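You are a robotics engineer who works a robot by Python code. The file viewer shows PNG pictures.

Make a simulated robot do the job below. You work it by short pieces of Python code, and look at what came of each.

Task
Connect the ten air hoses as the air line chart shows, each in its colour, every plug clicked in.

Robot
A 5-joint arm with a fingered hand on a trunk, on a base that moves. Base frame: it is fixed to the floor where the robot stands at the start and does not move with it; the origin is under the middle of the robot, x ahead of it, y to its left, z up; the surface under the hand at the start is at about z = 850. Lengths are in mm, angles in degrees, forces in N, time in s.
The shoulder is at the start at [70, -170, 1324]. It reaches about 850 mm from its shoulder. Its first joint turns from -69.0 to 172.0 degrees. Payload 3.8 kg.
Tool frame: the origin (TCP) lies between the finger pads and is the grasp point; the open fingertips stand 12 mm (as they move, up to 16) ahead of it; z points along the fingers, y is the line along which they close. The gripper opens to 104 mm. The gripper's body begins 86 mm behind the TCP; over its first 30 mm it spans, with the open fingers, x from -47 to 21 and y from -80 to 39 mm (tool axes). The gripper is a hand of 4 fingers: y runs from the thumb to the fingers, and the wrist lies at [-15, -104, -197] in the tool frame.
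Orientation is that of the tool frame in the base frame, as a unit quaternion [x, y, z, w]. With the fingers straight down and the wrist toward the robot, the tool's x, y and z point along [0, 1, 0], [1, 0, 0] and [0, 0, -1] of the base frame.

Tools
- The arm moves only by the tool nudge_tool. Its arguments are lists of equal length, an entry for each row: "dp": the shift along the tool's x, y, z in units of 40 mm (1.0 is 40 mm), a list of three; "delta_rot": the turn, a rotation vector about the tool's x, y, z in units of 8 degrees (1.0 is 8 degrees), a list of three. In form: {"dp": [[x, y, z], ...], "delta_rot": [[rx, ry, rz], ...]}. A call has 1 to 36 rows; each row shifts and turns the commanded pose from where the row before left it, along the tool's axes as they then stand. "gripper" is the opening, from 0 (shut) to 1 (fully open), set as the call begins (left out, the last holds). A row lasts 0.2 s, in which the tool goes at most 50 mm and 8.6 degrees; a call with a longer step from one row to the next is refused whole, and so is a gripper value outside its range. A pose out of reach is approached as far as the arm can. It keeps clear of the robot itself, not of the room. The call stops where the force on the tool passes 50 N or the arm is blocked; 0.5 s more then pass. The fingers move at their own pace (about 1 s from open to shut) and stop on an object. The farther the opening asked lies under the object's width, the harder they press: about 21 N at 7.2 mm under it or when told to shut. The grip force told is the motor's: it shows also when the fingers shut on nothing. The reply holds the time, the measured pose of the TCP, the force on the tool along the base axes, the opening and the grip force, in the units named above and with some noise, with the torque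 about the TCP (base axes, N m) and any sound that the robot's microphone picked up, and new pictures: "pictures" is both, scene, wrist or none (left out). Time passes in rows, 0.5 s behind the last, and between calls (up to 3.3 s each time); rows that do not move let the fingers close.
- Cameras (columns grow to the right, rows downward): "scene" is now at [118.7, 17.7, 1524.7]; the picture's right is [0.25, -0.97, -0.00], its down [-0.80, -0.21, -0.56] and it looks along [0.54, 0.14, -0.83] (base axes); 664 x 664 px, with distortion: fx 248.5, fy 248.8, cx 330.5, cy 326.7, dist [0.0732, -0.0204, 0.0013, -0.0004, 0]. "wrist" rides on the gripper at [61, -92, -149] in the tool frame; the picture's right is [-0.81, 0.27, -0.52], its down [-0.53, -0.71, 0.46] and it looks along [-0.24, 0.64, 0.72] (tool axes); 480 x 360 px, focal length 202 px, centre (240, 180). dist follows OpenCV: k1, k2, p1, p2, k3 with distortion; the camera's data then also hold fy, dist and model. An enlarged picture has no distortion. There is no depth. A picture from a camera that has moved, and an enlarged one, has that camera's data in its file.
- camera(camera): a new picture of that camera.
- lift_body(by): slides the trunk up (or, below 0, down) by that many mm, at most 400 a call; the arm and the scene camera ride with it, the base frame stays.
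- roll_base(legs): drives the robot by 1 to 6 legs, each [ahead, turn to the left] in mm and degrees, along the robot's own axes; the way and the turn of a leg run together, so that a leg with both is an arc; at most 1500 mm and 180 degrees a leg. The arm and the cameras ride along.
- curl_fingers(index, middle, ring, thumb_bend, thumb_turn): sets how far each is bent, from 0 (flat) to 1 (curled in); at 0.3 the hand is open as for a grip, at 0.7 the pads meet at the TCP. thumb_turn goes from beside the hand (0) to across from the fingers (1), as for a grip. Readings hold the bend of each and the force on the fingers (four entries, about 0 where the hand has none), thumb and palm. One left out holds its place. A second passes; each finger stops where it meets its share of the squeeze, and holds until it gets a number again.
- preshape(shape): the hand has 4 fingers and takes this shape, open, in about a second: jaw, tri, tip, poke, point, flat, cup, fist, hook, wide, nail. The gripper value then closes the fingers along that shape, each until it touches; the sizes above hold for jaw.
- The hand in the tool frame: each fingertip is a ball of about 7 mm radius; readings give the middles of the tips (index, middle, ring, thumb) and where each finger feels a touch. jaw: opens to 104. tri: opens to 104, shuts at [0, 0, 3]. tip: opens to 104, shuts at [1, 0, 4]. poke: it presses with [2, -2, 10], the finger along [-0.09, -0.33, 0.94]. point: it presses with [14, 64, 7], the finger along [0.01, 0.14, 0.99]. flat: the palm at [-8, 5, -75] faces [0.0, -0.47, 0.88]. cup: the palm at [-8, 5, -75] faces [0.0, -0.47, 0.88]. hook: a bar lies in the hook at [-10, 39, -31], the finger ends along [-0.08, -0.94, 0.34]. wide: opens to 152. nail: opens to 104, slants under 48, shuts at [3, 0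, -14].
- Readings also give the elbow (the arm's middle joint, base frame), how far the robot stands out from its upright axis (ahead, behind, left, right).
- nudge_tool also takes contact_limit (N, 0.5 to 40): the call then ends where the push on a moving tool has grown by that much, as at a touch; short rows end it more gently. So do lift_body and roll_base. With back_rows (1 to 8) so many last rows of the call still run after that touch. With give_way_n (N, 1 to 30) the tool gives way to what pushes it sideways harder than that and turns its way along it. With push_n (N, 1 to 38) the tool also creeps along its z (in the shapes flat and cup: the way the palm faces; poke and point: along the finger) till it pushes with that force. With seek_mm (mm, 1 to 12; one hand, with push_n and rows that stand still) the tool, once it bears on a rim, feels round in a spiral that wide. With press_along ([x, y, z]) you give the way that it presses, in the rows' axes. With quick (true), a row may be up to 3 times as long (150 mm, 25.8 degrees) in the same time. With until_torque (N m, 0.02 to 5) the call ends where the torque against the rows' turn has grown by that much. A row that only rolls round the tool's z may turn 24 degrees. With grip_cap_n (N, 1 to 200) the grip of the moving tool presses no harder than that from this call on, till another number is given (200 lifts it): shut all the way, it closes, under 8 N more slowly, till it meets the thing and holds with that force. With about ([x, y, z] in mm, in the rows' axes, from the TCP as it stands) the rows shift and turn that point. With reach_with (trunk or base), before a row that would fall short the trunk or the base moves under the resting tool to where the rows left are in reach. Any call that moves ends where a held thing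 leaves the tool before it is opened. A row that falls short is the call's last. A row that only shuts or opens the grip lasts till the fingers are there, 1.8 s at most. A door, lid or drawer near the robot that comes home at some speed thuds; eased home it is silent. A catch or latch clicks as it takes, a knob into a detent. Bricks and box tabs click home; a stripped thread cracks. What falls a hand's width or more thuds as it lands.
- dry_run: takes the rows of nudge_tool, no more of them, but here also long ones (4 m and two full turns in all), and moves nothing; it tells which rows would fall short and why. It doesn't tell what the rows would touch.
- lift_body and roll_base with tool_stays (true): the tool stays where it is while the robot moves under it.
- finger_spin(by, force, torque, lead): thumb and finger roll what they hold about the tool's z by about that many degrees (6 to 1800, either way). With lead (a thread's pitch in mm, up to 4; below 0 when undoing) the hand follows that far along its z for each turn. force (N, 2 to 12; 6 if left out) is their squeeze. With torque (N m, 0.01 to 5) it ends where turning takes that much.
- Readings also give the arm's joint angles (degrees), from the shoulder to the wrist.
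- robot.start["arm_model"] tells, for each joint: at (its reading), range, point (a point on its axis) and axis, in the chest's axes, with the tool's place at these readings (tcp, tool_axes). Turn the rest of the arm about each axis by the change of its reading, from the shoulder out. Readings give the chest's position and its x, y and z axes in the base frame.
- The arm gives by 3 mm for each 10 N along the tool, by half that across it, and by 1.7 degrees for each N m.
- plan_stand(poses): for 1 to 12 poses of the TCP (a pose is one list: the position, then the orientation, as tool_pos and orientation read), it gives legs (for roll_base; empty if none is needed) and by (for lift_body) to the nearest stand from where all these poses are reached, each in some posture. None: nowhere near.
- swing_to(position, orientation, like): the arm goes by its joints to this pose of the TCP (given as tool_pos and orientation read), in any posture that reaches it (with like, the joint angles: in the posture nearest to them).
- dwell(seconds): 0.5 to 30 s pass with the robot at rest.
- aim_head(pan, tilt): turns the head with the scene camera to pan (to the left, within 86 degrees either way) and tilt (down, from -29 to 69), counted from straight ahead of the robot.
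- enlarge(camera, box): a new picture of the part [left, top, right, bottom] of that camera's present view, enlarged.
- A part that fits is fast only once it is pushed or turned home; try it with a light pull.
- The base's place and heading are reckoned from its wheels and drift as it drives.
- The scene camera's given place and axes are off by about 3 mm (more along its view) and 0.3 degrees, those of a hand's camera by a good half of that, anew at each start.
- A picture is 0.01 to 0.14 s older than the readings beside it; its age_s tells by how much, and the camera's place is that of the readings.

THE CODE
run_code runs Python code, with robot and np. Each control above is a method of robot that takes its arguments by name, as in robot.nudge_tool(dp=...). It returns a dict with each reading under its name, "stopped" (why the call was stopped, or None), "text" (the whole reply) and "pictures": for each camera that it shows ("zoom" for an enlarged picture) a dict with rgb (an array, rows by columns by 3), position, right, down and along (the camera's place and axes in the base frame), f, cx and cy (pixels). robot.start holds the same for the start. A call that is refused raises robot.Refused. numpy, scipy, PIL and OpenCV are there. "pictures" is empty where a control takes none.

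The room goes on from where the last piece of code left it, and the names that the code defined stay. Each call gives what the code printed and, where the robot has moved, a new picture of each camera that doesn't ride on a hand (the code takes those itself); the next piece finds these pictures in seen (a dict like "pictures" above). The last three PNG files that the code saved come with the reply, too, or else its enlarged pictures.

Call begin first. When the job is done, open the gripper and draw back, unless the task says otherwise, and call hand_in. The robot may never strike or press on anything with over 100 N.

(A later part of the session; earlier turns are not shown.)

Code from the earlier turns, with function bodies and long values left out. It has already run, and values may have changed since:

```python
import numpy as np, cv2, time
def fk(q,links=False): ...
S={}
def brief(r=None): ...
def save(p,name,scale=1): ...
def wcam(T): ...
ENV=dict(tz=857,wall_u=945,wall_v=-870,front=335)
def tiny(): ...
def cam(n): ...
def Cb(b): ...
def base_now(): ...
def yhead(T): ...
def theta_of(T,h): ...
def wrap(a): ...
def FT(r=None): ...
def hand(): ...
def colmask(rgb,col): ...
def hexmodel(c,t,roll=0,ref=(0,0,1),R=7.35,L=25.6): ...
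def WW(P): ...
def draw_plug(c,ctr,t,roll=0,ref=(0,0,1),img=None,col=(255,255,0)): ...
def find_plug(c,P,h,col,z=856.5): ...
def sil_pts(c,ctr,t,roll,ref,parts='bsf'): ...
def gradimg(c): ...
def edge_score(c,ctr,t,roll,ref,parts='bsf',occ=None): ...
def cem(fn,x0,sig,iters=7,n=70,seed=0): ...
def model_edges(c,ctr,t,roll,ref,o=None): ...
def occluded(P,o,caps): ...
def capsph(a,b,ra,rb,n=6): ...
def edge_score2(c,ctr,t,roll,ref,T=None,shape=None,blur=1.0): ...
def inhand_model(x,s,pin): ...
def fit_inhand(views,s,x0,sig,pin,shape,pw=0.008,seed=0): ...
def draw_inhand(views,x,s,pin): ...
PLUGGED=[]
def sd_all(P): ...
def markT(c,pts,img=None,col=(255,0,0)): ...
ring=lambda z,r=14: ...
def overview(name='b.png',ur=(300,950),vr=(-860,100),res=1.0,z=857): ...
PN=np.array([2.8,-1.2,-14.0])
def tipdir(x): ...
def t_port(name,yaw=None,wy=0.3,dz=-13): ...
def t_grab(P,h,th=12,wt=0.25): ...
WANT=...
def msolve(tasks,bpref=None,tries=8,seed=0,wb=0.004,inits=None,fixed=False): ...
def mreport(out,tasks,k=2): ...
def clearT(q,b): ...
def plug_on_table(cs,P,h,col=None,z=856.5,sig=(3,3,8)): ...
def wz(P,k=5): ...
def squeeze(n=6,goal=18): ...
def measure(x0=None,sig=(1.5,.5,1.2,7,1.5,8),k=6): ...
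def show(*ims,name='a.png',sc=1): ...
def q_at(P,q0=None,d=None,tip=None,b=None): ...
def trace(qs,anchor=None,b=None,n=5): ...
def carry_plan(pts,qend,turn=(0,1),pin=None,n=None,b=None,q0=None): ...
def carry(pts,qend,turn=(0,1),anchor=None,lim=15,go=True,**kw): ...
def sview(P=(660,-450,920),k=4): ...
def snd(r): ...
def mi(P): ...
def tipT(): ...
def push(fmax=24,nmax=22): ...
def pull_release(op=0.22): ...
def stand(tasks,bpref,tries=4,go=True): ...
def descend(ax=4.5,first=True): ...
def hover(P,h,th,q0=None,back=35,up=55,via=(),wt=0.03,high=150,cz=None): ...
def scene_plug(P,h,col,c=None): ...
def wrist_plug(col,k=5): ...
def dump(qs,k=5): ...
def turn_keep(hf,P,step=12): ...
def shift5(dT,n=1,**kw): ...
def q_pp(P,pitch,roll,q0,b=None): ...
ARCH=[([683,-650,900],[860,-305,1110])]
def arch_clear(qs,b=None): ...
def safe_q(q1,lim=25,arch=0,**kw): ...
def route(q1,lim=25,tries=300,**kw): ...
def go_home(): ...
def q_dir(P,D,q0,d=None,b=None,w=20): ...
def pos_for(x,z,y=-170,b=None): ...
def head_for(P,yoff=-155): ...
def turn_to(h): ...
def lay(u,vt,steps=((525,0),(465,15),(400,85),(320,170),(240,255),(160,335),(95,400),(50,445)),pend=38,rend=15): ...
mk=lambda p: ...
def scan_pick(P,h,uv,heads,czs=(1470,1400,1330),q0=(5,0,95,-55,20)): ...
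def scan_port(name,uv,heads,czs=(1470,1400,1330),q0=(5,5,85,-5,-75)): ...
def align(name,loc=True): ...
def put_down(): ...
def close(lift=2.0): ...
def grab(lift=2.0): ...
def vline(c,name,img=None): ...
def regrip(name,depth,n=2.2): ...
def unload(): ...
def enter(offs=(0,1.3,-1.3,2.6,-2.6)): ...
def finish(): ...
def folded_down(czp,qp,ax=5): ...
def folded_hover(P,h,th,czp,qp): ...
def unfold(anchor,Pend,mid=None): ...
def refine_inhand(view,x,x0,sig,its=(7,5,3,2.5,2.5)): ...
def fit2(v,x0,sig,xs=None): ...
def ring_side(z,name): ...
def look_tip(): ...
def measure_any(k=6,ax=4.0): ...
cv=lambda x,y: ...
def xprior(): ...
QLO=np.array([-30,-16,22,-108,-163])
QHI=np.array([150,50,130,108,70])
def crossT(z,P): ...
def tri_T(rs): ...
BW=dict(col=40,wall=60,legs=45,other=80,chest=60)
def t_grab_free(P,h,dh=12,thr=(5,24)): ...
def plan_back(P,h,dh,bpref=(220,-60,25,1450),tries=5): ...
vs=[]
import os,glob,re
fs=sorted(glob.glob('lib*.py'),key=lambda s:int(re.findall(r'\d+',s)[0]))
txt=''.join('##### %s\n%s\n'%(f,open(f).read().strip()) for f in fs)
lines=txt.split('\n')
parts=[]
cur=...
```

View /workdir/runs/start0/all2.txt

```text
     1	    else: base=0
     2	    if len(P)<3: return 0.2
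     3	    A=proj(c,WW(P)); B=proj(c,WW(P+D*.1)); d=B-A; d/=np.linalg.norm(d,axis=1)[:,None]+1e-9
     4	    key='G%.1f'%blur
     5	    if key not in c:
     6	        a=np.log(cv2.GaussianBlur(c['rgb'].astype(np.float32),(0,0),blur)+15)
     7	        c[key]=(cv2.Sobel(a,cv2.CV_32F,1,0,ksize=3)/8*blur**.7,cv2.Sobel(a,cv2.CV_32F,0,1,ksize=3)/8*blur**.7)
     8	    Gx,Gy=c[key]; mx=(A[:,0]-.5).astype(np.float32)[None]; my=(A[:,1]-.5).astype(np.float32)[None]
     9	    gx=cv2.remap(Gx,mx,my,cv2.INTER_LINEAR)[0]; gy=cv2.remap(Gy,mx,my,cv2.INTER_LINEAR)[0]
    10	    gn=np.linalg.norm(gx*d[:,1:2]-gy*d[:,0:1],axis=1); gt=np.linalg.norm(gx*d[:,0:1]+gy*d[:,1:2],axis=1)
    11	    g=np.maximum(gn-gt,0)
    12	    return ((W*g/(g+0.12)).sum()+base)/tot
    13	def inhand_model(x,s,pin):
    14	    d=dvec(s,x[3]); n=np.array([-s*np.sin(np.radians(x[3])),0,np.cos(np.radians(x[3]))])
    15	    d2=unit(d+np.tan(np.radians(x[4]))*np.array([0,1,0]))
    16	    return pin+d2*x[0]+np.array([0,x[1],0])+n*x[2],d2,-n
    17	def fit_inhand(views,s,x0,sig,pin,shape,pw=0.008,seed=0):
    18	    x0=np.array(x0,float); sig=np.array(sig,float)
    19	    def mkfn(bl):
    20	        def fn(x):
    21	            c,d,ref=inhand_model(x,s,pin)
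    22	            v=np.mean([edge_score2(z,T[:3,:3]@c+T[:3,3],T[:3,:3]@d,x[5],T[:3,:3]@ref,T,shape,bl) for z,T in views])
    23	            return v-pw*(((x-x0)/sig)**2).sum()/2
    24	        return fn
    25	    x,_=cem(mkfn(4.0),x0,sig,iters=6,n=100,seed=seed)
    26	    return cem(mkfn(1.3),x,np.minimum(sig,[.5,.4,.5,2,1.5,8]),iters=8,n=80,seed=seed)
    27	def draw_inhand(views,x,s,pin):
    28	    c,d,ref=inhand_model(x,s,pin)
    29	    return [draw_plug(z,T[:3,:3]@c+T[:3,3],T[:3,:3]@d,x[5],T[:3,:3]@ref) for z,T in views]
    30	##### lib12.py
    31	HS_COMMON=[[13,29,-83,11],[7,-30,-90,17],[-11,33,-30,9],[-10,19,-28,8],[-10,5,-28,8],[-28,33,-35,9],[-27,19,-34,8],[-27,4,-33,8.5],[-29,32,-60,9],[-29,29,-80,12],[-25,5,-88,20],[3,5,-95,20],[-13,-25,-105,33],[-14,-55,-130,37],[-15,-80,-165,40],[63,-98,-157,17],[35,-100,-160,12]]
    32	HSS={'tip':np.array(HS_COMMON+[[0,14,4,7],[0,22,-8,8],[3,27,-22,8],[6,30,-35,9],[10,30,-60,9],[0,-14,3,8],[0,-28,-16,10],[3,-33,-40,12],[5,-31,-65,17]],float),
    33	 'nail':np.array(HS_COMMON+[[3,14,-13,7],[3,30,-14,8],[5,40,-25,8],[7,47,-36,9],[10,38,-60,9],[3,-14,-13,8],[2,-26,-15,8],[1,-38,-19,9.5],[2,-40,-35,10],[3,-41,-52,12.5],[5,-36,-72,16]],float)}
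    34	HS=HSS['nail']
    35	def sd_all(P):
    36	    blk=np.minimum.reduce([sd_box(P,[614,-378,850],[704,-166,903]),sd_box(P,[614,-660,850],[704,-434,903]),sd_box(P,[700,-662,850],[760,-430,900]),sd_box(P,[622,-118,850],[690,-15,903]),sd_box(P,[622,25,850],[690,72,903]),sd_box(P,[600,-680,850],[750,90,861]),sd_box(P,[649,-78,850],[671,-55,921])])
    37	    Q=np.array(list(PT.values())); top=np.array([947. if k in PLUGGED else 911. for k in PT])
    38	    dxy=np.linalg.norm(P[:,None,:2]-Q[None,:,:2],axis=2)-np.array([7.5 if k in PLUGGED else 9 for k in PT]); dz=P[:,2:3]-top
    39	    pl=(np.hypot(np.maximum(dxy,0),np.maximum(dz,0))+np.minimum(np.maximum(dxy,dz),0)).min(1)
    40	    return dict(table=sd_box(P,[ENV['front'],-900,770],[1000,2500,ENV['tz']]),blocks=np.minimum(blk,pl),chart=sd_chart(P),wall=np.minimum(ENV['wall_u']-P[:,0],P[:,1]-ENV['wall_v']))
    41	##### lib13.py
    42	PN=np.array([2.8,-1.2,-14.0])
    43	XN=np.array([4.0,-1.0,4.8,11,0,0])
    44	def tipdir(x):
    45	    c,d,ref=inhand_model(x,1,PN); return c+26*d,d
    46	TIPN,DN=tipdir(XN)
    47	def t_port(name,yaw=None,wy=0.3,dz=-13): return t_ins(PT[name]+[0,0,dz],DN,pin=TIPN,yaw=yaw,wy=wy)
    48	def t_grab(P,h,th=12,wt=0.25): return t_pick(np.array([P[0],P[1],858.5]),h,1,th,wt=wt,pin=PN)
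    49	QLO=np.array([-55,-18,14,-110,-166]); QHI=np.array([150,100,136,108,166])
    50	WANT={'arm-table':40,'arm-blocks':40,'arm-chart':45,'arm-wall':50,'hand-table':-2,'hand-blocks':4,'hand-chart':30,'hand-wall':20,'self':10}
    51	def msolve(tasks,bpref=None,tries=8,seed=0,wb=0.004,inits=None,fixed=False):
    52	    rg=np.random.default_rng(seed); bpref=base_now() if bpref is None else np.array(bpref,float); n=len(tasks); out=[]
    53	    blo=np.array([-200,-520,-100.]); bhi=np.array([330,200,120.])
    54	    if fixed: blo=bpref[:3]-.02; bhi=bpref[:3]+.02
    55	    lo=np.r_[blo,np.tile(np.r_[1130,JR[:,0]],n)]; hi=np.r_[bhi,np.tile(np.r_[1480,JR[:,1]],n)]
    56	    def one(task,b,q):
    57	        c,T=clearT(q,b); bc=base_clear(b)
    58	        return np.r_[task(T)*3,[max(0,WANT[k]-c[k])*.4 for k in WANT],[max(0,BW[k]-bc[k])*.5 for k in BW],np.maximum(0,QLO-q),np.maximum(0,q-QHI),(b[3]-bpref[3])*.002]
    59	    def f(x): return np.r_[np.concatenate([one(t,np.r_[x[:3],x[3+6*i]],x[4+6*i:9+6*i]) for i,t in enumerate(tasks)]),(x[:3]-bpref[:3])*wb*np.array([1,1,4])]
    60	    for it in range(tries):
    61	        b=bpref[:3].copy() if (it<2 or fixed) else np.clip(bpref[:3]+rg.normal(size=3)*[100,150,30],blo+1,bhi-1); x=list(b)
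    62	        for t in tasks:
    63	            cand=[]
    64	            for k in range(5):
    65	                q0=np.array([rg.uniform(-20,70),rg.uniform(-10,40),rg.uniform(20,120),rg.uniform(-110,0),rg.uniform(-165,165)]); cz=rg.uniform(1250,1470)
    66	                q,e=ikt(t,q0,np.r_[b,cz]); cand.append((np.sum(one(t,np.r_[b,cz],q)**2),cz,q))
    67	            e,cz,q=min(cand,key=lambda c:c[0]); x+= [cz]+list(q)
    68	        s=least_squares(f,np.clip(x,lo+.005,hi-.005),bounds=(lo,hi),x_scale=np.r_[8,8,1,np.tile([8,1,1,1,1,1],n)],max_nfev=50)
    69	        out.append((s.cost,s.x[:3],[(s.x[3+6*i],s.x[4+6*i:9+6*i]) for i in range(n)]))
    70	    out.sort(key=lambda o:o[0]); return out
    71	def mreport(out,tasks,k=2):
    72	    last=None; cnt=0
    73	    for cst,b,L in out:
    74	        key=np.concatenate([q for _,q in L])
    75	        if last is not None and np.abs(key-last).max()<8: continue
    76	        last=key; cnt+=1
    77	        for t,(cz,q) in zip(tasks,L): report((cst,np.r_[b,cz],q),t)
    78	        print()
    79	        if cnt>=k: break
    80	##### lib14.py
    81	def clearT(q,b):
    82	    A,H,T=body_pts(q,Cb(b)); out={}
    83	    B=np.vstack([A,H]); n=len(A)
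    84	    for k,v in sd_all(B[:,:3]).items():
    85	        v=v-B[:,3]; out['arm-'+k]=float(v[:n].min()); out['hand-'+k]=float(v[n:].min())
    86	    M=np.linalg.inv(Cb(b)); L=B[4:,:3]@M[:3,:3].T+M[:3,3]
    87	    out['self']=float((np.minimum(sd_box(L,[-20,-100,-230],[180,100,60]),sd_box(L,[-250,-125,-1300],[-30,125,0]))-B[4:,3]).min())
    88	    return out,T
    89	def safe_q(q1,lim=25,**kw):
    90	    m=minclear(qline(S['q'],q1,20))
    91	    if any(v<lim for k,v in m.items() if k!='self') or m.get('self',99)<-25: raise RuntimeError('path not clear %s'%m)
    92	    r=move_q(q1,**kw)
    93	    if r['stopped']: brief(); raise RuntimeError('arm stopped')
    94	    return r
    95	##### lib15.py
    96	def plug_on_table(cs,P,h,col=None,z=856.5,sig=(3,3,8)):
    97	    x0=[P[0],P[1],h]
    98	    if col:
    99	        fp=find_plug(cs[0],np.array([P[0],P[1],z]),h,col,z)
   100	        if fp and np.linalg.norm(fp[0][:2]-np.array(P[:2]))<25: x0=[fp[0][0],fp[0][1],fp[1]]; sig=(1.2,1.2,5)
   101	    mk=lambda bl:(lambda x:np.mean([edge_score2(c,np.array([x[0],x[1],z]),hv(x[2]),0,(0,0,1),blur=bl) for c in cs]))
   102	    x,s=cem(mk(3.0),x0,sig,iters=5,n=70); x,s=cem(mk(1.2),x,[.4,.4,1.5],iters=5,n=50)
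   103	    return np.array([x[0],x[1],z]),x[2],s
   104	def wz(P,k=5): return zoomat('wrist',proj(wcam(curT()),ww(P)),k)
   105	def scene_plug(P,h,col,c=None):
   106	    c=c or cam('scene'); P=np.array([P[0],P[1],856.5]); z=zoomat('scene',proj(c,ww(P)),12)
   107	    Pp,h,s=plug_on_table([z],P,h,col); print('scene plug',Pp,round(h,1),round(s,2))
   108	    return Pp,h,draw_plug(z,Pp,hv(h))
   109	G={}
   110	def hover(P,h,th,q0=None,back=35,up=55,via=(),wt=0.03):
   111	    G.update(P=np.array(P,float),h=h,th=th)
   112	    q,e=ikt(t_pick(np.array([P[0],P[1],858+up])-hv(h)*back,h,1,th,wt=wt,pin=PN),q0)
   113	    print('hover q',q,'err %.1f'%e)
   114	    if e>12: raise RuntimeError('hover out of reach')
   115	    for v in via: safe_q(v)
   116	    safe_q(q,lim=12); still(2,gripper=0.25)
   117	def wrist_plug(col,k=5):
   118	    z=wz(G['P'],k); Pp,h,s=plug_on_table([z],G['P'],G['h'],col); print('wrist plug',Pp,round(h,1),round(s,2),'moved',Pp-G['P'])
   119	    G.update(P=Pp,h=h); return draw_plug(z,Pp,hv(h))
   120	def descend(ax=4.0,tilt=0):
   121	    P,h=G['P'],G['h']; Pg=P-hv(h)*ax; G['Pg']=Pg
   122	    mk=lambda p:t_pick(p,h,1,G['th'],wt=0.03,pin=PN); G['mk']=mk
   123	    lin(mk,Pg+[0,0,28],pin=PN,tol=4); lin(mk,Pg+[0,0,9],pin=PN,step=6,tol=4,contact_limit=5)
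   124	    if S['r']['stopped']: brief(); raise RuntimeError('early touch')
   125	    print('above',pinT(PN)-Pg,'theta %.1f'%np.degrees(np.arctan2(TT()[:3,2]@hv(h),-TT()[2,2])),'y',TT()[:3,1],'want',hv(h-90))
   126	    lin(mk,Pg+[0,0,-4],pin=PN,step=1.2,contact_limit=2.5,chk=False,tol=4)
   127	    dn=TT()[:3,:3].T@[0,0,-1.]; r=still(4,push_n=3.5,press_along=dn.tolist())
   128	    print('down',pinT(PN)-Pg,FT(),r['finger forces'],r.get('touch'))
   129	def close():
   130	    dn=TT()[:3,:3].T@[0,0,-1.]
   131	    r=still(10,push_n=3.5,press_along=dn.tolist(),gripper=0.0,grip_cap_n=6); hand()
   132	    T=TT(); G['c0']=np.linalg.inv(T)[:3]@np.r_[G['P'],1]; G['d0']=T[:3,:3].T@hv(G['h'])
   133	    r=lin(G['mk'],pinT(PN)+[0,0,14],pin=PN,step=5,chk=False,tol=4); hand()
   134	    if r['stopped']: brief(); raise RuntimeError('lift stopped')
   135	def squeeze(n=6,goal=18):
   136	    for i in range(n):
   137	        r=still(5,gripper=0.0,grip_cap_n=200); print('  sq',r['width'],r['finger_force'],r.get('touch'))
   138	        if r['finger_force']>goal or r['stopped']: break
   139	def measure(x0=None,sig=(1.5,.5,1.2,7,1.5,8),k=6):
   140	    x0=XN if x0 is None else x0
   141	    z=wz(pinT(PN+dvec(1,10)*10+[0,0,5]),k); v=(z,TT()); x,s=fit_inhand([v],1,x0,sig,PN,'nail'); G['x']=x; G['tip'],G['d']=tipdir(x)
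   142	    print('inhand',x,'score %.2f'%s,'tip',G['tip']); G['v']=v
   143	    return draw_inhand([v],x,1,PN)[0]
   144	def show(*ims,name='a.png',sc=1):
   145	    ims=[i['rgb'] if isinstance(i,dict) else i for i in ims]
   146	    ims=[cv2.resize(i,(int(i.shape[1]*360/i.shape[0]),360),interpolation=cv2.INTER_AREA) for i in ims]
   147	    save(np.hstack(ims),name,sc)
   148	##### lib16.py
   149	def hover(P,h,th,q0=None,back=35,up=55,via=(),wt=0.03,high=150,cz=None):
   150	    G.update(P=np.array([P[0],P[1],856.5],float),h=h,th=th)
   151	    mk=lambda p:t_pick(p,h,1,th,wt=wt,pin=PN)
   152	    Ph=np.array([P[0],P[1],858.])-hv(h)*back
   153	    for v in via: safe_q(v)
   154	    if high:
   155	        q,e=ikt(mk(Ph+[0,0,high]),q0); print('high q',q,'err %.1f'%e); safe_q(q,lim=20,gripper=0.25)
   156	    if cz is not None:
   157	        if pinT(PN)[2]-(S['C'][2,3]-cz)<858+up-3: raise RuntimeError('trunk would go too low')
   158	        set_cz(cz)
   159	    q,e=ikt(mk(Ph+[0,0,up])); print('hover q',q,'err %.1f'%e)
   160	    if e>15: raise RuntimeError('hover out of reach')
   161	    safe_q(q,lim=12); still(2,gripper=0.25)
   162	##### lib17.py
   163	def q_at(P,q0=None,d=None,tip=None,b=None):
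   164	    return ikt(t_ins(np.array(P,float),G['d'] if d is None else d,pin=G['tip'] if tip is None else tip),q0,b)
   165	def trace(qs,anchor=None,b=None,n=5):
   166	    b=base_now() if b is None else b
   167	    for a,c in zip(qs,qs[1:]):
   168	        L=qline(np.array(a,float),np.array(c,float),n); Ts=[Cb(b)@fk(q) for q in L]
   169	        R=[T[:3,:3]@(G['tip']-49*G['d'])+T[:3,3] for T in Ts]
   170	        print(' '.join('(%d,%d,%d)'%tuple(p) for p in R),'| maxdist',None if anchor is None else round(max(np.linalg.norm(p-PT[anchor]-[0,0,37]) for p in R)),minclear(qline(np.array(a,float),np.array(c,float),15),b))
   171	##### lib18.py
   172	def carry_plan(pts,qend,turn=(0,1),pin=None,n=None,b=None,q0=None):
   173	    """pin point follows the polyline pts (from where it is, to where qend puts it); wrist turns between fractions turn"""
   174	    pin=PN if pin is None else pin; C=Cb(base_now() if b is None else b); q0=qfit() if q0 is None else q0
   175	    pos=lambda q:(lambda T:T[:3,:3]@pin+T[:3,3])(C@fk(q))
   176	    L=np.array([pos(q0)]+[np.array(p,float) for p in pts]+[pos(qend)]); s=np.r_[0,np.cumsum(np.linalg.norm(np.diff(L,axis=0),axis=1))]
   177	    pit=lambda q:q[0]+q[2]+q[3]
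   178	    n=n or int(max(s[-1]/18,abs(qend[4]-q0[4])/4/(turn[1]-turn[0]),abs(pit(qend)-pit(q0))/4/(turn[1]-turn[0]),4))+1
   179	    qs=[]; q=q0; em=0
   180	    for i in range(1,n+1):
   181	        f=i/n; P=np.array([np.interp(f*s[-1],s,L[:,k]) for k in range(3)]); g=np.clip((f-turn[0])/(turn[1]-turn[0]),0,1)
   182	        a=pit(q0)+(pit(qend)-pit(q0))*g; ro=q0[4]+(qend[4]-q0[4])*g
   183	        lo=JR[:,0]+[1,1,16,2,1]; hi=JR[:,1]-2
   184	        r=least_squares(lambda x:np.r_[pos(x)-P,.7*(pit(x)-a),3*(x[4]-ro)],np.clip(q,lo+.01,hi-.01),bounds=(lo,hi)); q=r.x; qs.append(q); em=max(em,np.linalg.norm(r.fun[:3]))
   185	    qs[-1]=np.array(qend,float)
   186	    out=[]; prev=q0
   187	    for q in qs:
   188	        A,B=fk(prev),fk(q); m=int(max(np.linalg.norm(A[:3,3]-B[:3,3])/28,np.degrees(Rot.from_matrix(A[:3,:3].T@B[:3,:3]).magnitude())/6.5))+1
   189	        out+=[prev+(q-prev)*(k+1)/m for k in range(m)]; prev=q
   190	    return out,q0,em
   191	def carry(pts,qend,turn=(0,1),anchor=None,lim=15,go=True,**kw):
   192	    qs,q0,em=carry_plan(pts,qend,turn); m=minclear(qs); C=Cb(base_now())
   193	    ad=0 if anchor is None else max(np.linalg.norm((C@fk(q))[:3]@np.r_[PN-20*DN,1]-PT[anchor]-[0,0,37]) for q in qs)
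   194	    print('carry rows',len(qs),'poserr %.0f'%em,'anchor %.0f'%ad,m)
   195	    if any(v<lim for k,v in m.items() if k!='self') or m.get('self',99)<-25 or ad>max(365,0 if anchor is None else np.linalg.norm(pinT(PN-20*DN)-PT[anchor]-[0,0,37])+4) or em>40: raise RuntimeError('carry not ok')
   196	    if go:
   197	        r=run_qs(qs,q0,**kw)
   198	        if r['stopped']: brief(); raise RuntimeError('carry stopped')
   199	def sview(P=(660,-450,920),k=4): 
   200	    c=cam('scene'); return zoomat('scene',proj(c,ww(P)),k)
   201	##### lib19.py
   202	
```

View /workdir/runs/start0/all3.txt

```text
     1	def snd(r): return [l for l in r['text'].split('\n') if l.startswith('heard')]
     2	def mi(P): return t_ins(np.array(P,float),G['d'],pin=G['tip'])
     3	def tipT(): return pinT(G['tip'])
     4	def ring_side(z,name):
     5	    """sideways offset (table mm vector) of the ring seen at a grazing angle from where it is predicted"""
     6	    a=cv2.GaussianBlur(z['rgb'].astype(np.float32),(0,0),1.0); R,Gc,B=a[...,0],a[...,1],a[...,2]
     7	    m=((B-R)/(B+R+20)>0.25)&((Gc-R)>0.2*(B-R))
     8	    o=tt(z['position']); P=PT[name]; w=unit(P-o); s=unit(np.cross(w,[0,0,1]))
     9	    A=np.arange(-16,16,.1); Z=np.arange(-8,3,.1); AA,ZZ=np.meshgrid(A,Z)
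    10	    uv=proj(z,WW((P+AA[...,None]*s+ZZ[...,None]*np.array([0,0,1.])).reshape(-1,3))).reshape(AA.shape+(2,)).astype(np.float32)
    11	    M=cv2.remap(m.astype(np.uint8),uv[...,0]-.5,uv[...,1]-.5,cv2.INTER_NEAREST)
    12	    lab,n=ndi.label(ndi.binary_opening(M,iterations=2))
    13	    if n==0: return None
    14	    k=np.argmax(ndi.sum(M,lab,range(1,n+1)))+1; yy,xx=np.nonzero(lab==k); W=(xx.max()-xx.min())*.1
    15	    if not 14.6<W<17.5: print('ring width',W); return None
    16	    return s*(A[xx.max()]+A[xx.min()])/2,W
    17	def align(name,loc=True):
    18	    G['port']=name
    19	    lin(mi,PT[name]+[0,0,45],pin=G['tip'],step=12); still(2); measure(np.r_[G['x'][0],-0.5,G['x'][2:4],0.7,G['x'][5]],sig=(1.2,.35,2.0,6,1.0,10))
    20	    if loc:
    21	        near=[k for k in FREE if np.linalg.norm(PT[k]-PT[name])<100]
    22	        loc_wrist(near,k=4,tol=8)
    23	    lin(mi,PT[name]+[0,0,7],pin=G['tip'],step=8); still(2)
    24	    z=wz(tipT()+[0,0,7],6); v=(z,TT()); x,s=fit_inhand([v],1,np.r_[G['x'][0],-0.5,G['x'][2:4],0.7,G['x'][5]],(1.0,.35,1.5,4,1.0,8),PN,'nail'); G['x']=x; G['tip'],G['d']=tipdir(x)
    25	    rs=ring_side(z,name); G['aim']=PT[name]+(rs[0] if rs else 0)
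    26	    print('inhand',x,'%.2f'%s,'ring',rs,'tip-aim',tipT()-G['aim'],'yh %.0f'%yhead(TT()),'clear',minclear([q_at(PT[name]-[0,0,13])[0]],lim=40))
    27	    return mark(z,proj(z,ww(G['aim'])),img=draw_inhand([v],x,1,PN)[0])
    28	def enter():
    29	    name=G['port']; e=G['aim']-tipT(); 
    30	    lin(mi,G['aim']+[0,0,-7],pin=G['tip'],step=1.2,contact_limit=2.5,chk=False) if np.hypot(*e[:2])<0.4 else (lin(mi,G['aim']+[0,0,3],pin=G['tip'],step=2,chk=False),lin(mi,tipT()+[0,0,-10],pin=G['tip'],step=1.2,contact_limit=2.5,chk=False))
    31	    dz=tipT()[2]-911; print('touch at',tipT()-PT[name],FT())
    32	    if dz>-3.8:
    33	        dn=TT()[:3,:3].T@[0,0,-1.]; r=still(3,push_n=3,press_along=dn.tolist(),seek_mm=3)
    34	        print('seek',r['stopped'],tipT()-PT[name],FT())
    35	    return wz(tipT()+[0,0,14],5)
    36	def push(fmax=24,nmax=22):
    37	    name=G['port']; log=[]; ok=False; F=FT()
    38	    for i in range(nmax):
    39	        lat=np.clip(0.25*F[:2]*(np.abs(F[:2])>1.2),-.7,.7)
    40	        r=shift5([lat[0],lat[1],-(2.2 if F[2]<9 else 1.5)]); s=snd(r); r=still(2); s+=snd(r); F=FT()
    41	        log.append('%.1f:%.0f(%.0f,%.0f)'%(tipT()[2]-911,F[2],F[0],F[1]))
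    42	        if s: print(s); ok=any('snap' in t or 'click' in t for t in s); break
    43	        if F[2]>fmax or tipT()[2]-911<-22 or r['stopped']: break
    44	    print(' '.join(log),'grip',r['width'],r['finger_force'],r.get('touch')); return ok
    45	def pull_release(op=0.22):
    46	    name=G['port']; F=FT(); z0=None
    47	    for i in range(12):
    48	        r=shift5([0,0,max(1.2,min(4,F[2]*0.4))]); r=still(2); F=FT()
    49	        if z0 is None and F[2]<1: z0=tipT()[2]
    50	        if F[2]<-3.5: break
    51	    print('pull',F,'rose %.1f'%(tipT()[2]-(z0 or 0)),snd(r)); im=wz(tipT()+[0,0,20],5)
    52	    if F[2]>-3.5: raise RuntimeError('does not hold')
    53	    shift5([0,0,F[2]*0.4]); still(4,gripper=op)
    54	    PLUGGED.append(name); FREE.discard(name)
    55	    hd=unit(np.cross([0,0,-1],TT()[:3,1]))
    56	    r=lin(mi,tipT()-hd*25+[0,0,8],pin=G['tip'],step=5,chk=False,contact_limit=6)
    57	    if r['stopped']: brief(); raise RuntimeError('caught')
    58	    r=lin(mi,tipT()-hd*35+[0,0,45],pin=G['tip'],step=8,chk=False); print('away',FT())
    59	    return im
    60	##### lib20.py
    61	QLO=np.array([-55,-16,28,-108,-163]); QHI=np.array([150,100,134,108,70])
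    62	def go_home():
    63	    p=pinT(PN)
    64	    if p[2]<1020: shift([0,0,1020-p[2]],n=int((1020-p[2])/25)+1) if False else None
    65	    set_cz(1478); safe_q(QH,lim=15)
    66	def stand(tasks,bpref,tries=4,go=True):
    67	    o=msolve(tasks,bpref=bpref,tries=tries); mreport(o,tasks,1)
    68	    if o[0][0]>6: raise RuntimeError('poor stand')
    69	    if go:
    70	        go_base(o[0][1]); loc_scene()
    71	        o=msolve(tasks,fixed=True,tries=2); mreport(o,tasks,1)
    72	    G['plan']=o[0][2]; return o[0]
    73	def descend(ax=4.5,first=True):
    74	    P,h=G['P'],G['h']; Pg=P-hv(h)*ax; G['Pg']=Pg
    75	    mk=lambda p:t_pick(p,h,1,G['th'],wt=0.03,pin=PN); G['mk']=mk
    76	    if first: lin(mk,Pg+[0,0,28],pin=PN,tol=4)
    77	    lin(mk,Pg+[0,0,9],pin=PN,step=6,tol=4,contact_limit=5)
    78	    if S['r']['stopped']: brief(); raise RuntimeError('early touch')
    79	    print('above',pinT(PN)-Pg,'theta %.1f'%np.degrees(np.arctan2(TT()[:3,2]@hv(h),-TT()[2,2])),'y',TT()[:3,1],'want',hv(h-90))
    80	    lin(mk,Pg+[0,0,-4],pin=PN,step=1.2,contact_limit=2.5,chk=False,tol=4)
    81	    dn=TT()[:3,:3].T@[0,0,-1.]; r=still(4,push_n=3.5,press_along=dn.tolist())
    82	    print('down',pinT(PN)-Pg,FT(),r['finger forces'],r.get('touch'))
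    83	    if pinT(PN)[2]-Pg[2]>3.2: raise RuntimeError('fingers stand too high')
    84	def grab():
    85	    close()
    86	    for i in range(2): r=still(5,gripper=0.0,grip_cap_n=200)
    87	    hand()
    88	    if not 4<r['width']<11 or r['finger forces'][0]<2: raise RuntimeError('bad grip')
    89	    return measure([4.5,-1.2,4.5,12,1,0])
    90	##### lib21.py
    91	QLO=np.array([-30,-16,28,-108,-163]); QHI=np.array([150,40,130,108,70])
    92	def hover(P,h,th,q0=None,back=35,up=55,via=(),wt=0.03,high=150,cz=None):
    93	    G.update(P=np.array([P[0],P[1],856.5],float),h=h,th=th)
    94	    mk=lambda p:t_pick(p,h,1,th,wt=wt,pin=PN)
    95	    Ph=np.array([P[0],P[1],858.])-hv(h)*back
    96	    for v in via: safe_q(v)
    97	    b=base_now(); b2=b.copy(); b2[3]=b[3] if cz is None else cz; dz=b[3]-b2[3]
    98	    q,e=ikt(mk(Ph+[0,0,max(up,high-dz)]),q0,b2); print('high q',q,'err %.1f'%e)
    99	    if e>25: raise RuntimeError('high point out of reach')
   100	    safe_q(q,lim=20,gripper=0.25)
   101	    if cz is not None:
   102	        m=minclear([q],b2)
   103	        if any(v<15 for k,v in m.items() if k!='self'): raise RuntimeError('trunk not clear %s'%m)
   104	        set_cz(cz)
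   105	    q,e=ikt(mk(Ph+[0,0,up])); print('hover q',q,'err %.1f'%e)
   106	    if e>15: raise RuntimeError('hover out of reach')
   107	    safe_q(q,lim=12); still(2,gripper=0.25)
   108	def scene_plug(P,h,col,c=None):
   109	    c=c or cam('scene'); P=np.array([P[0],P[1],856.5]); z=zoomat('scene',proj(c,ww(P)),12)
   110	    Pp,h2,s=plug_on_table([z],P,h,col); print('scene plug',Pp,round(h2,1),round(s,2))
   111	    if s<0.42: Pp,h2=P,h; print('  not trusted')
   112	    return Pp,h2,draw_plug(z,Pp,hv(h2))
   113	def wrist_plug(col,k=5):
   114	    z=wz(G['P'],k); Pp,h,s=plug_on_table([z],G['P'],G['h'],col); print('wrist plug',Pp,round(h,1),round(s,2),'moved',Pp-G['P'])
   115	    im=draw_plug(z,Pp,hv(h))
   116	    if s<0.42: show(im); raise RuntimeError('plug not found')
   117	    G.update(P=Pp,h=h); return im
   118	##### lib22.py
   119	def shift5(dT,n=1,**kw):
   120	    q0=qfit(); C=W2T@S['C']; T0=C@fk(q0); P=T0[:3,:3]@G['tip']+T0[:3,3]; d0=T0[:3,:3]@G['d']; qs=[]; q=q0
   121	    for i in range(1,n+1):
   122	        q,e=ikt(lambda T:np.r_[T[:3,:3]@G['tip']+T[:3,3]-P-np.array(dT,float)*i/n,57*(T[:3,:3]@G['d']-d0)],q); qs.append(q)
   123	    return run_qs(qs,q0,**kw)
   124	def finish():
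   125	    i1=enter()
   126	    if tipT()[2]-911>-5.5: show(i1); raise RuntimeError('not in the hole')
   127	    if not push(): show(i1,wz(tipT()+[0,0,14],5)); raise RuntimeError('no click')
   128	    i2=pull_release(); return i2,wz(PT[G['port']]+[0,0,15],3)
   129	def q_pp(P,pitch,roll,q0,b=None):
   130	    C=Cb(base_now() if b is None else b)
   131	    r=least_squares(lambda x:np.r_[(C@fk(x))[:3]@np.r_[PN,1]-P,3*(x[0]+x[2]+x[3]-pitch),3*(x[4]-roll)],q0,bounds=(JR[:,0]+1,JR[:,1]-1)); return r.x,np.linalg.norm(r.fun)
   132	##### lib23.py
   133	def look_tip():
   134	    name=G['port']; z=wz(tipT()+[0,0,7],6); v=(z,TT())
   135	    x,s=fit_inhand([v],1,np.r_[G['x'][0],-0.6,0.5*G['x'][2]+2.4,0.5*G['x'][3]+5.5,1.0,0],(1.0,.3,0.6,2.5,1.0,6),PN,'nail'); G['x']=x; G['tip'],G['d']=tipdir(x)
   136	    rs=ring_side(z,name); w=unit((PT[name]-tt(z['position']))*[1,1,0]); sd=np.cross(w,[0,0,1])
   137	    e=PT[name]+(rs[0] if rs else 0)-tipT()
   138	    G['img']=mark(z,proj(z,ww(PT[name]+(rs[0] if rs else 0))),img=draw_inhand([v],x,1,PN)[0])
   139	    return e@sd,e@w,-e[2],sd,w,rs is not None,s
   140	def enter(offs=(0,1.3,-1.3,2.6,-2.6)):
   141	    name=G['port']; acc=0; ed_all=[]
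   142	    for k,off in enumerate(offs):
   143	        for it in range(3):
   144	            es,ed,dz,sd,w,okr,s=look_tip(); ed_all.append(ed+acc)
   145	            mv=np.mean(ed_all[-3:])+off-acc
   146	            print('  side %.1f depth %.1f z %.1f ring %s sc %.2f n %.1f th %.0f'%(es,ed,dz,okr,s,G['x'][2],G['x'][3]))
   147	            if abs(es)<0.45 and abs(mv)<0.5 and dz<4.5: break
   148	            shift5(sd*es+w*mv+[0,0,2.0-dz],n=2); acc+=mv; still(1)
   149	        z0=tipT()[2]-911
   150	        r=shift5([0,0,-(z0+9)],n=9,contact_limit=3.0); dz=tipT()[2]-911
   151	        if dz>-5:
   152	            r=shift5([0,0,-2.5],n=2); still(2); dz=tipT()[2]-911
   153	        print('probe',off,'depth %.1f'%dz,FT())
   154	        if dz<-5.2: return wz(tipT()+[0,0,14],5)
   155	        shift5([0,0,2.0-dz+0.5*max(0,FT()[2])],n=3); still(1)
   156	    return G['img']
   157	##### lib24.py
   158	ARCH=[([683,-650,900],[860,-305,1110])]
   159	def arch_clear(qs,b=None):
   160	    b=base_now() if b is None else b; m=1e9
   161	    for q in qs:
   162	        A,H,T=body_pts(q,Cb(b)); B=np.vstack([A,H])
   163	        for lo,hi in ARCH: m=min(m,(sd_box(B[:,:3],lo,hi)-B[:,3]).min())
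   164	    return m
   165	def safe_q(q1,lim=25,arch=0,**kw):
   166	    qs=qline(S['q'],q1,20); m=minclear(qs); m0=clear(S['q']); a=arch_clear(qs)
   167	    if any(v<min(lim,m0[k]-3) for k,v in m.items() if k!='self') or m.get('self',99)<-25 or a<min(arch,arch_clear(qs[:1])-2): raise RuntimeError('path not clear %s arch %.0f'%(m,a))
   168	    r=move_q(q1,**kw)
   169	    if r['stopped']: brief(); raise RuntimeError('arm stopped')
   170	    return r
   171	QH=np.array([5,5,135,-85,0.])
   172	def route(q1,lim=25,tries=300,**kw):
   173	    """straight in joint space, or by one via posture"""
   174	    q0=S['q']; q1=np.array(q1,float); m0=clear(q0); a0=arch_clear([q0]); m1=clear(q1); a1=arch_clear([q1])
   175	    def ok(a,b,n=14):
   176	        for q in qline(a,b,n):
   177	            c=clear(q)
   178	            if any(v<min(lim+3,m0[k]-1,m1[k]-1) for k,v in c.items() if k!='self') or c['self']<-18 or arch_clear([q])<min(5,a0-1,a1-1): return False
   179	        return True
   180	    if ok(q0,q1,20): return move_q(q1,**kw)
   181	    rg=np.random.default_rng(1); V=[np.clip(q0+(q1-q0)*rg.uniform(.2,.8)+rg.normal(size=5)*[18,14,20,22,10],JR[:,0]+[10,6,20,4,5],JR[:,1]-6) for i in range(tries)]
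   182	    V.sort(key=lambda v:np.linalg.norm(v-q0)+np.linalg.norm(v-q1))
   183	    for v in V:
   184	        if ok(q0,v) and ok(v,q1):
   185	            r=move_q(v,**kw)
   186	            if r['stopped']: brief(); raise RuntimeError('arm stopped')
   187	            r=move_q(q1)
   188	            if r['stopped']: brief(); raise RuntimeError('arm stopped')
   189	            return r
   190	    raise RuntimeError('no route')
   191	def go_home(): set_cz(1478); route(QH)
   192	##### lib25.py
   193	def q_dir(P,D,q0,d=None,b=None,w=20):
   194	    d=DN if d is None else d; D=unit(D); C=Cb(base_now() if b is None else b)
   195	    lo=JR[:,0]+[8,4,18,4,4]; hi=JR[:,1]-5
   196	    r=least_squares(lambda x:(lambda T:np.r_[T[:3,:3]@PN+T[:3,3]-P,w*(T[:3,:3]@d-D)])(C@fk(x)),np.clip(q0,lo+.1,hi-.1),bounds=(lo,hi))
   197	    T=C@fk(r.x); return r.x,np.linalg.norm(r.fun[:3]).round(1),(T[:3,:3]@d).round(2)
   198	##### lib26.py
   199	def head_for(P,yoff=-155):
   200	    b=base_now(); d=np.array(P[:2])-b[:2]; return np.degrees(np.arctan2(d[1],d[0])-np.arcsin(yoff/np.linalg.norm(d)))
   201	def turn_to(h):
   202	    d=h-base_now()[2]
   203	    if abs(d)<0.7: return
   204	    if legs_ok(base_now(),[[0,d]],S['q'],am=20)<0: raise RuntimeError('turn not clear')
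   205	    r=upd(robot.roll_base(legs=[[0,float(d)]]))
   206	    if r['stopped']: brief(); raise RuntimeError('base stopped')
   207	def lay(u,vt,steps=((525,0),(465,15),(400,85),(320,170),(240,255),(160,335),(95,400),(50,445)),pend=38,rend=15):
   208	    for H,X in steps:
   209	        P=np.array([u,vt+X,850.+H]); f=np.clip((470-H)/380,0,1)
   210	        turn_to(head_for(P))
   211	        q,e=q_pp(P,96+(pend-96)*f,92+(rend-92)*f,S['q'])
   212	        if e>5: raise RuntimeError('lay ik %s %s'%(q,e))
   213	        carry([],q)
   214	##### lib27.py
   215	def measure_any(k=6,ax=4.0):
   216	    z=wz(pinT(PN+dvec(1,10)*10+[0,0,3]),k); v=(z,TT()); out=[]
   217	    for n,ro,th in ((4.8,0,11),(1,30,11),(-2,30,11),(1,10,0),(-1,-15,11)):
   218	        x,s=fit_inhand([v],1,[ax,-0.4,n,th,0.7,ro],(2,.4,1.5,9,1.2,12),PN,'nail',pw=0.005); out.append((s,x))
   219	    s,x=max(out,key=lambda o:o[0]); G['x']=x; G['tip'],G['d']=tipdir(x); G['v']=v
   220	    print('inhand',x,'score %.2f'%s,[round(float(o[0]),2) for o in out],'touch',[t for t in (S['r'].get('touch') or []) if t])
   221	    return draw_inhand([v],x,1,PN)[0]
   222	def xprior():
   223	    x=G['x']
   224	    if x[2]>3.2 and 5<x[3]<18: return np.r_[x[0],-0.6,0.5*x[2]+2.4,0.5*x[3]+5.5,1.0,0],(1.0,.3,0.7,3,1.0,6)
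   225	    return np.r_[x[0],-0.4,x[2],x[3],0.7,x[5]],(1.0,.3,1.0,4,1.0,8)
   226	def look_tip():
   227	    name=G['port']; z=wz(tipT()+[0,0,7],6); v=(z,TT())
   228	    x,s=fit_inhand([v],1,*xprior(),PN,'nail'); G['x']=x; G['tip'],G['d']=tipdir(x)
   229	    rs=ring_side(z,name); w=unit((PT[name]-tt(z['position']))*[1,1,0]); sd=np.cross(w,[0,0,1])
   230	    e=PT[name]+(rs[0] if rs else 0)-tipT()
   231	
```

View /workdir/runs/start0/all4.txt

```text
     1	    G['img']=mark(z,proj(z,ww(PT[name]+(rs[0] if rs else 0))),img=draw_inhand([v],x,1,PN)[0])
     2	    return e@sd,e@w,-e[2],sd,w,rs is not None,s
     3	def align(name,loc=True):
     4	    G['port']=name
     5	    lin(mi,PT[name]+[0,0,45],pin=G['tip'],step=12); still(2); im=measure_any(ax=G['x'][0])
     6	    if G['x'][3]<5: show(im); raise RuntimeError('plug has pivoted')
     7	    if loc:
     8	        near=[k for k in FREE if np.linalg.norm(PT[k]-PT[name])<100]
     9	        loc_wrist(near,k=4,tol=8)
    10	    qf=q_at(PT[name]-[0,0,14])[0]; print('final clear',minclear([qf],lim=40),'yh %.0f'%yhead(Cb(base_now())@fk(qf)))
    11	    lin(mi,PT[name]+[0,0,7],pin=G['tip'],step=8); still(2)
    12	    es,ed,dz,sd,w,okr,s=look_tip(); print('side %.1f depth %.1f z %.1f ring %s sc %.2f'%(es,ed,dz,okr,s),G['x'],TT()[:3,:3]@G['d'])
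    13	    return G['img']
    14	##### lib28.py
    15	def put_down():
    16	    lin(G['mk'],np.r_[pinT(PN)[:2],853],pin=PN,step=1.5,contact_limit=2.0,chk=False,tol=6); still(5,gripper=0.25)
    17	    lin(G['mk'],pinT(PN)+[0,0,20],pin=PN,step=8,chk=False,tol=6)
    18	def close(lift=2.0):
    19	    F=FT()[2]; shift([0,0,lift+0.3*max(0,F)]); still(1); print('close at',pinT(PN)-G['Pg'],FT())
    20	    r=still(10,gripper=0.0,grip_cap_n=8); hand()
    21	    r=lin(G['mk'],pinT(PN)+[0,0,12],pin=PN,step=4,chk=False,tol=4)
    22	    if r['stopped']: brief(); raise RuntimeError('lift stopped')
    23	def grab(lift=2.0):
    24	    close(lift)
    25	    for i in range(2): r=still(5,gripper=0.0,grip_cap_n=200)
    26	    hand()
    27	    if not 4<r['width']<11 or r['finger forces'][0]<2: raise RuntimeError('bad grip')
    28	    return measure_any(ax=4.5)
    29	##### lib29.py
    30	def vline(c,name,img=None):
    31	    im=np.ascontiguousarray(c['rgb'].copy() if img is None else img); p=proj(c,WW([PT[name]-[0,0,1.5],PT[name]+[0,0,45]])).astype(int); cv2.line(im,tuple(int(a) for a in p[0]),tuple(int(a) for a in p[1]),(255,0,0),1); return im
    32	def regrip(name,depth,n=2.2):
    33	    G['port']=name; G['x']=np.array([5.,-0.3,n,12,0,0]); G['tip'],G['d']=tipdir(G['x'])
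    34	    lin(mi,PT[name]-[0,0,depth+1.5],pin=G['tip'],step=2,chk=False,contact_limit=4); still(1); print(tipT()-PT[name],TT()[:3,:3]@G['d'],FT())
    35	    still(8,gripper=0.0,grip_cap_n=8); still(4,gripper=0.0,grip_cap_n=200); hand(); F=FT(); print(F,S['r'].get('touch'))
    36	    return vline(wz(PT[name]+[0,0,16],5),name)
    37	def unload():
    38	    for i in range(10):
    39	        F=FT()
    40	        if F[2]<1.5: break
    41	        shift5([0,0,min(4,max(1.2,F[2]*0.45))]); still(2)
    42	def enter(offs=(0,1.3,-1.3,2.6,-2.6)):
    43	    name=G['port']; acc=0; ed_all=[]
    44	    for k,off in enumerate(offs):
    45	        for it in range(4):
    46	            es,ed,dz,sd,w,okr,s=look_tip(); ed_all.append(ed+acc)
    47	            mv=np.mean(ed_all[-3:])+off-acc; tilt=np.degrees(np.arccos(-(TT()[:3,:3]@G['d'])[2]))
    48	            print('  side %.1f depth %.1f z %.1f ring %s sc %.2f n %.1f th %.0f tilt %.1f'%(es,ed,dz,okr,s,G['x'][2],G['x'][3],tilt))
    49	            if s<0.4 or G['x'][3]<2: show(G['img']); raise RuntimeError('poor fit or pivoted plug')
    50	            if abs(es)<0.5 and abs(mv)<0.7 and dz<4.5 and tilt<3: break
    51	            dv=sd*es+w*mv+[0,0,2.0-dz]
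    52	            if tilt>2.5: lin(mi,tipT()+dv,pin=G['tip'],step=2,chk=False)
    53	            else: shift5(dv,n=2)
    54	            acc+=mv; still(1)
    55	        z0=tipT()[2]-911
    56	        r=shift5([0,0,-(z0+9)],n=9,contact_limit=2.5); still(2); dz=tipT()[2]-911
    57	        for j in range(3):
    58	            if dz<-6 or FT()[2]>2.6: break
    59	            r=shift5([0,0,-1.6]); still(2); dz=tipT()[2]-911
    60	        print('probe',off,'depth %.1f'%dz,FT())
    61	        if dz<-5.0: return True
    62	        shift5([0,0,2.0-dz+0.5*max(0,FT()[2])],n=3); still(1)
    63	    return False
    64	def finish():
    65	    name=G['port']
    66	    if not enter(): show(G['img']); raise RuntimeError('not in the hole')
    67	    if not push(fmax=17.5,nmax=12):
    68	        unload(); show(G['img'],vline(wz(PT[name]+[0,0,14],5),name)); raise RuntimeError('no click')
    69	    i2=pull_release(); return i2,wz(PT[name]+[0,0,15],3)
    70	##### lib30.py
    71	def folded_down(czp,qp,ax=5):
    72	    b=base_now(); b[3]=czp; Pg=G['P']-hv(G['h'])*ax
    73	    qg,e=ikt(t_pick(Pg+[0,0,12],G['h'],1,G['th'],wt=0.03,pin=PN),qp+[-2,0,6,-4,0],b); print('grasp posture',qg,e)
    74	    if e>2 or qg[2]<18: raise RuntimeError('bad posture')
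    75	    set_cz(min(1478,czp+40)); safe_q(qg,lim=8); print(S['q'],pinT(PN)-Pg)
    76	    set_cz(S['C'][2,3]-(pinT(PN)[2]-Pg[2]-13),contact_limit=5)
    77	    if S['r']['stopped']: brief(); raise RuntimeError('touch')
    78	    descend(ax=ax,first=False)
    79	def folded_hover(P,h,th,czp,qp):
    80	    G.update(P=np.array([P[0],P[1],856.5]),h=h,th=th); set_cz(1478)
    81	    b=base_now(); b[3]=czp; dz=1478-czp
    82	    qg,e=ikt(t_pick(G['P']-hv(h)*35+[0,0,max(5,58-dz)],h,1,th,wt=0.01,pin=PN),qp+[-2,0,6,-4,0],b); print('hover',qg,e)
    83	    qv,_=q_pp(np.array([P[0]-10,P[1]+30,985.]),10,qg[4],np.array([10,0,100,-100,qg[4]]))
    84	    route(qv,gripper=0.25); route(qg,lim=15); still(2,gripper=0.25); print(pinT(PN)-G['P'])
    85	def unfold(anchor,Pend,mid=None):
    86	    set_cz(1478); p=pinT(PN); mid=np.array([p[0]+10,p[1]+25,950.]) if mid is None else np.array(mid,float)
    87	    qa_,e=q_pp(mid,25,-125,np.array([0,0,100,-75,-125.])); carry([],qa_,anchor=anchor)
    88	    q2,e=q_at(Pend,q0=np.array([0,5,91,-20,-79.])); carry([(mid+np.array(Pend))/2+[0,0,30]],q2,anchor=anchor); hand()
    89	##### lib31.py
    90	def refine_inhand(view,x,x0,sig,its=(7,5,3,2.5,2.5),pts=()):
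    91	    z,T=view; x=np.array(x,float); x0=np.array(x0,float); sig=np.array(sig,float); o=tt(z['position'])
    92	    if 'L' not in z: z['L']=np.log(cv2.GaussianBlur(z['rgb'].astype(np.float32),(0,0),1.1)+25)
    93	    caps=OCC['nail'].copy(); caps[:,:3]=caps[:,:3]@T[:3,:3].T+T[:3,3]
    94	    def frame(x):
    95	        c,d,ref=inhand_model(x,1,PN); c=T[:3,:3]@c+T[:3,3]; d=T[:3,:3]@d; ref=T[:3,:3]@ref
    96	        n=unit(np.cross(d,ref)); return c,d,ref,np.c_[d,n,np.cross(n,d)]
    97	    for W_ in its:
    98	        c,d,ref,B=frame(x); P,D,W=model_edges(z,c,d,x[5],ref,o); k=~occluded(P,o,caps); P,D,W=P[k],D[k],W[k]
    99	        Lc=(P-c)@B; body=np.abs(Lc[:,0])<12.9
   100	        A=proj(z,WW(P)); t=proj(z,WW(P+D*.1))-A; t/=np.linalg.norm(t,axis=1)[:,None]+1e-9; N=np.c_[t[:,1],-t[:,0]]
   101	        ss=np.arange(-W_-1,W_+1.01,.25); U=(A[:,None,:]+ss[None,:,None]*N[:,None,:]-.5).astype(np.float32)
   102	        pr=cv2.remap(z['L'],U[...,0],U[...,1],cv2.INTER_LINEAR,borderMode=cv2.BORDER_REPLICATE)
   103	        g=np.linalg.norm(pr[:,8:]-pr[:,:-8],axis=2)/2; sm=ss[4:-4]; gw=g*np.exp(-.5*(sm/(W_*1.2))**2)
   104	        j=gw.argmax(1); off=sm[j]; gm=g[np.arange(len(j)),j]; w=np.sqrt(W*gm/(gm+0.08))*(gm>0.025)*(np.abs(off)<W_-.1)
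   105	        tgt=A+off[:,None]*N; r0=x[5]
   106	        def f(y):
   107	            c,d,ref,B=frame(y); a=np.radians(y[5]-r0); L2=Lc.copy()
   108	            L2[body,1]=np.cos(a)*Lc[body,1]-np.sin(a)*Lc[body,2]; L2[body,2]=np.sin(a)*Lc[body,1]+np.cos(a)*Lc[body,2]
   109	            e=((proj(z,WW(c+L2@B.T))-tgt)*N).sum(1); e=np.sign(e)*np.sqrt(2*(np.sqrt(1+e*e)-1))
   110	            ex=[np.cross(ww(c+a_*d)-o_,d_)/0.35 for a_,(o_,d_) in pts]
   111	            return np.concatenate([w*e/2.0,(y-x0)/sig]+ex)
   112	        s=least_squares(f,x,x_scale=[1,1,1,4,4,10]); x=s.x
   113	    c,d,ref,B=frame(x); return x,edge_score2(z,c,d,x[5],ref,T,'nail',1.3)
   114	def fit2(v,x0,sig,xs=None):
   115	    x0=np.array(x0,float); sg=np.array(sig,float)
   116	    def fn(x):
   117	        c,d,ref=inhand_model(x,1,PN); z,T=v
   118	        return edge_score2(z,T[:3,:3]@c+T[:3,3],T[:3,:3]@d,x[5],T[:3,:3]@ref,T,'nail',3.5)-0.004*(((x-x0)/sg)**2).sum()/2
   119	    xa,_=cem(fn,x0,sg*[1,.2,1,1,.2,1],iters=5,n=60)
   120	    out=[refine_inhand(v,x,x0,sg) for x in ([xa] if xs is None else [xa,xs])]
   121	    return max(out,key=lambda o:o[1])
   122	def xprior():
   123	    x=G['x']; return np.r_[x[0],-0.4,x[2],x[3],0.7,0 if x[2]>3.2 and abs(x[5])<10 else x[5]],(1.5,.2,2.0,6,0.6,6)
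   124	def ring_side(z,name):
   125	    a=cv2.GaussianBlur(z['rgb'].astype(np.float32),(0,0),1.0); R,Gc,B=a[...,0],a[...,1],a[...,2]
   126	    m=((B-R)/(B+R+20)>0.25)&((Gc-R)>0.2*(B-R))
   127	    o=tt(z['position']); P=PT[name]; w=unit(P-o); s=unit(np.cross(w,[0,0,1]))
   128	    A=np.arange(-16,16,.1); Z=np.arange(-8,3,.1); AA,ZZ=np.meshgrid(A,Z)
   129	    uv=proj(z,WW((P+AA[...,None]*s+ZZ[...,None]*np.array([0,0,1.])).reshape(-1,3))).reshape(AA.shape+(2,)).astype(np.float32)
   130	    M=cv2.remap(m.astype(np.uint8),uv[...,0]-.5,uv[...,1]-.5,cv2.INTER_NEAREST)
   131	    lab,n=ndi.label(ndi.binary_opening(M,iterations=2))
   132	    for k in range(1,n+1):
   133	        yy,xx=np.nonzero(lab==k); W=(xx.max()-xx.min())*.1; c=(A[xx.max()]+A[xx.min()])/2
   134	        if 14.6<W<16.6 and abs(c)<3.5: return s*c,W
   135	    return None
   136	def look_tip():
   137	    name=G['port']; z=wz(tipT()+[0,0,10],6); v=(z,TT())
   138	    x,s=fit2(v,*xprior(),xs=G['x']); G['x']=x; G['tip'],G['d']=tipdir(x)
   139	    rs=ring_side(z,name); w=unit((PT[name]-tt(z['position']))*[1,1,0]); sd=np.cross(w,[0,0,1])
   140	    e=PT[name]+(rs[0] if rs else 0)-tipT()
   141	    G['img']=mark(z,proj(z,ww(PT[name]+(rs[0] if rs else 0))),img=draw_inhand([v],x,1,PN)[0])
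   142	    return e@sd,e@w,-e[2],sd,w,rs is not None,s
   143	def measure_any(k=6,ax=4.0):
   144	    z=wz(pinT(PN+dvec(1,10)*10+[0,0,3]),k); v=(z,TT()); out=[]
   145	    for n,ro,th in ((4.8,0,12),(1,25,11),(-1,-15,11),(1,10,0)):
   146	        x,s=fit2(v,[ax,-0.4,n,th,0.7,ro],(2,.2,2,8,0.6,10)); out.append((s,x))
   147	    s,x=max(out,key=lambda o:o[0]); G['x']=x; G['tip'],G['d']=tipdir(x); G['v']=v
   148	    print('inhand',x,'score %.2f'%s,[round(float(o[0]),2) for o in out],'touch',[t for t in (S['r'].get('touch') or []) if t])
   149	    return draw_inhand([v],x,1,PN)[0]
   150	##### lib32.py
   151	def xprior():
   152	    x=G['x']; return np.r_[x[0],x[1],x[2],x[3],x[4],0 if x[2]>3.2 and abs(x[5])<10 else x[5]],(1.5,.35,1.0,2.5,1.0,6)
   153	
   154	
```

```python
import inspect
print(QLO,QHI,BW,WANT,ARCH,PLUGGED,ENV)
save(np.hstack([v[0]['rgb'] for v in vs]),'a.png',1.5)
go_home(); brief(); print(base_now())
```

```text
[ -30  -16   22 -108 -163] [150  50 130 108  70] {'col': 40, 'wall': 60, 'legs': 45, 'other': 80, 'chest': 60} {'arm-table': 40, 'arm-blocks': 40, 'arm-chart': 45, 'arm-wall': 50, 'hand-table': -2, 'hand-blocks': 4, 'hand-chart': 30, 'hand-wall': 20, 'self': 10} [([683, -650, 900], [860, -262, 1135])] ['D2', '3O', 'C2', '4O', 'B2', '1O'] {'tz': 850, 'wall_u': 950, 'wall_v': -868, 'front': 328}
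t 1027.7 p [703.6, 8.6, 1184.7] q [  5.    5.  134.9 -85.   -0.1] F [-0.7, -0.1, -0.3] w 22.7 ff 0.1 base [204.7, -159.9, 38.7] cz 1478.0 stop None
   >> joints allow a turn about the tool's z of: [0.0, 0.0]
[ 120.73 -230.16   15.22 1478.36]
at 1028 s; pictures: scene, a.png
```

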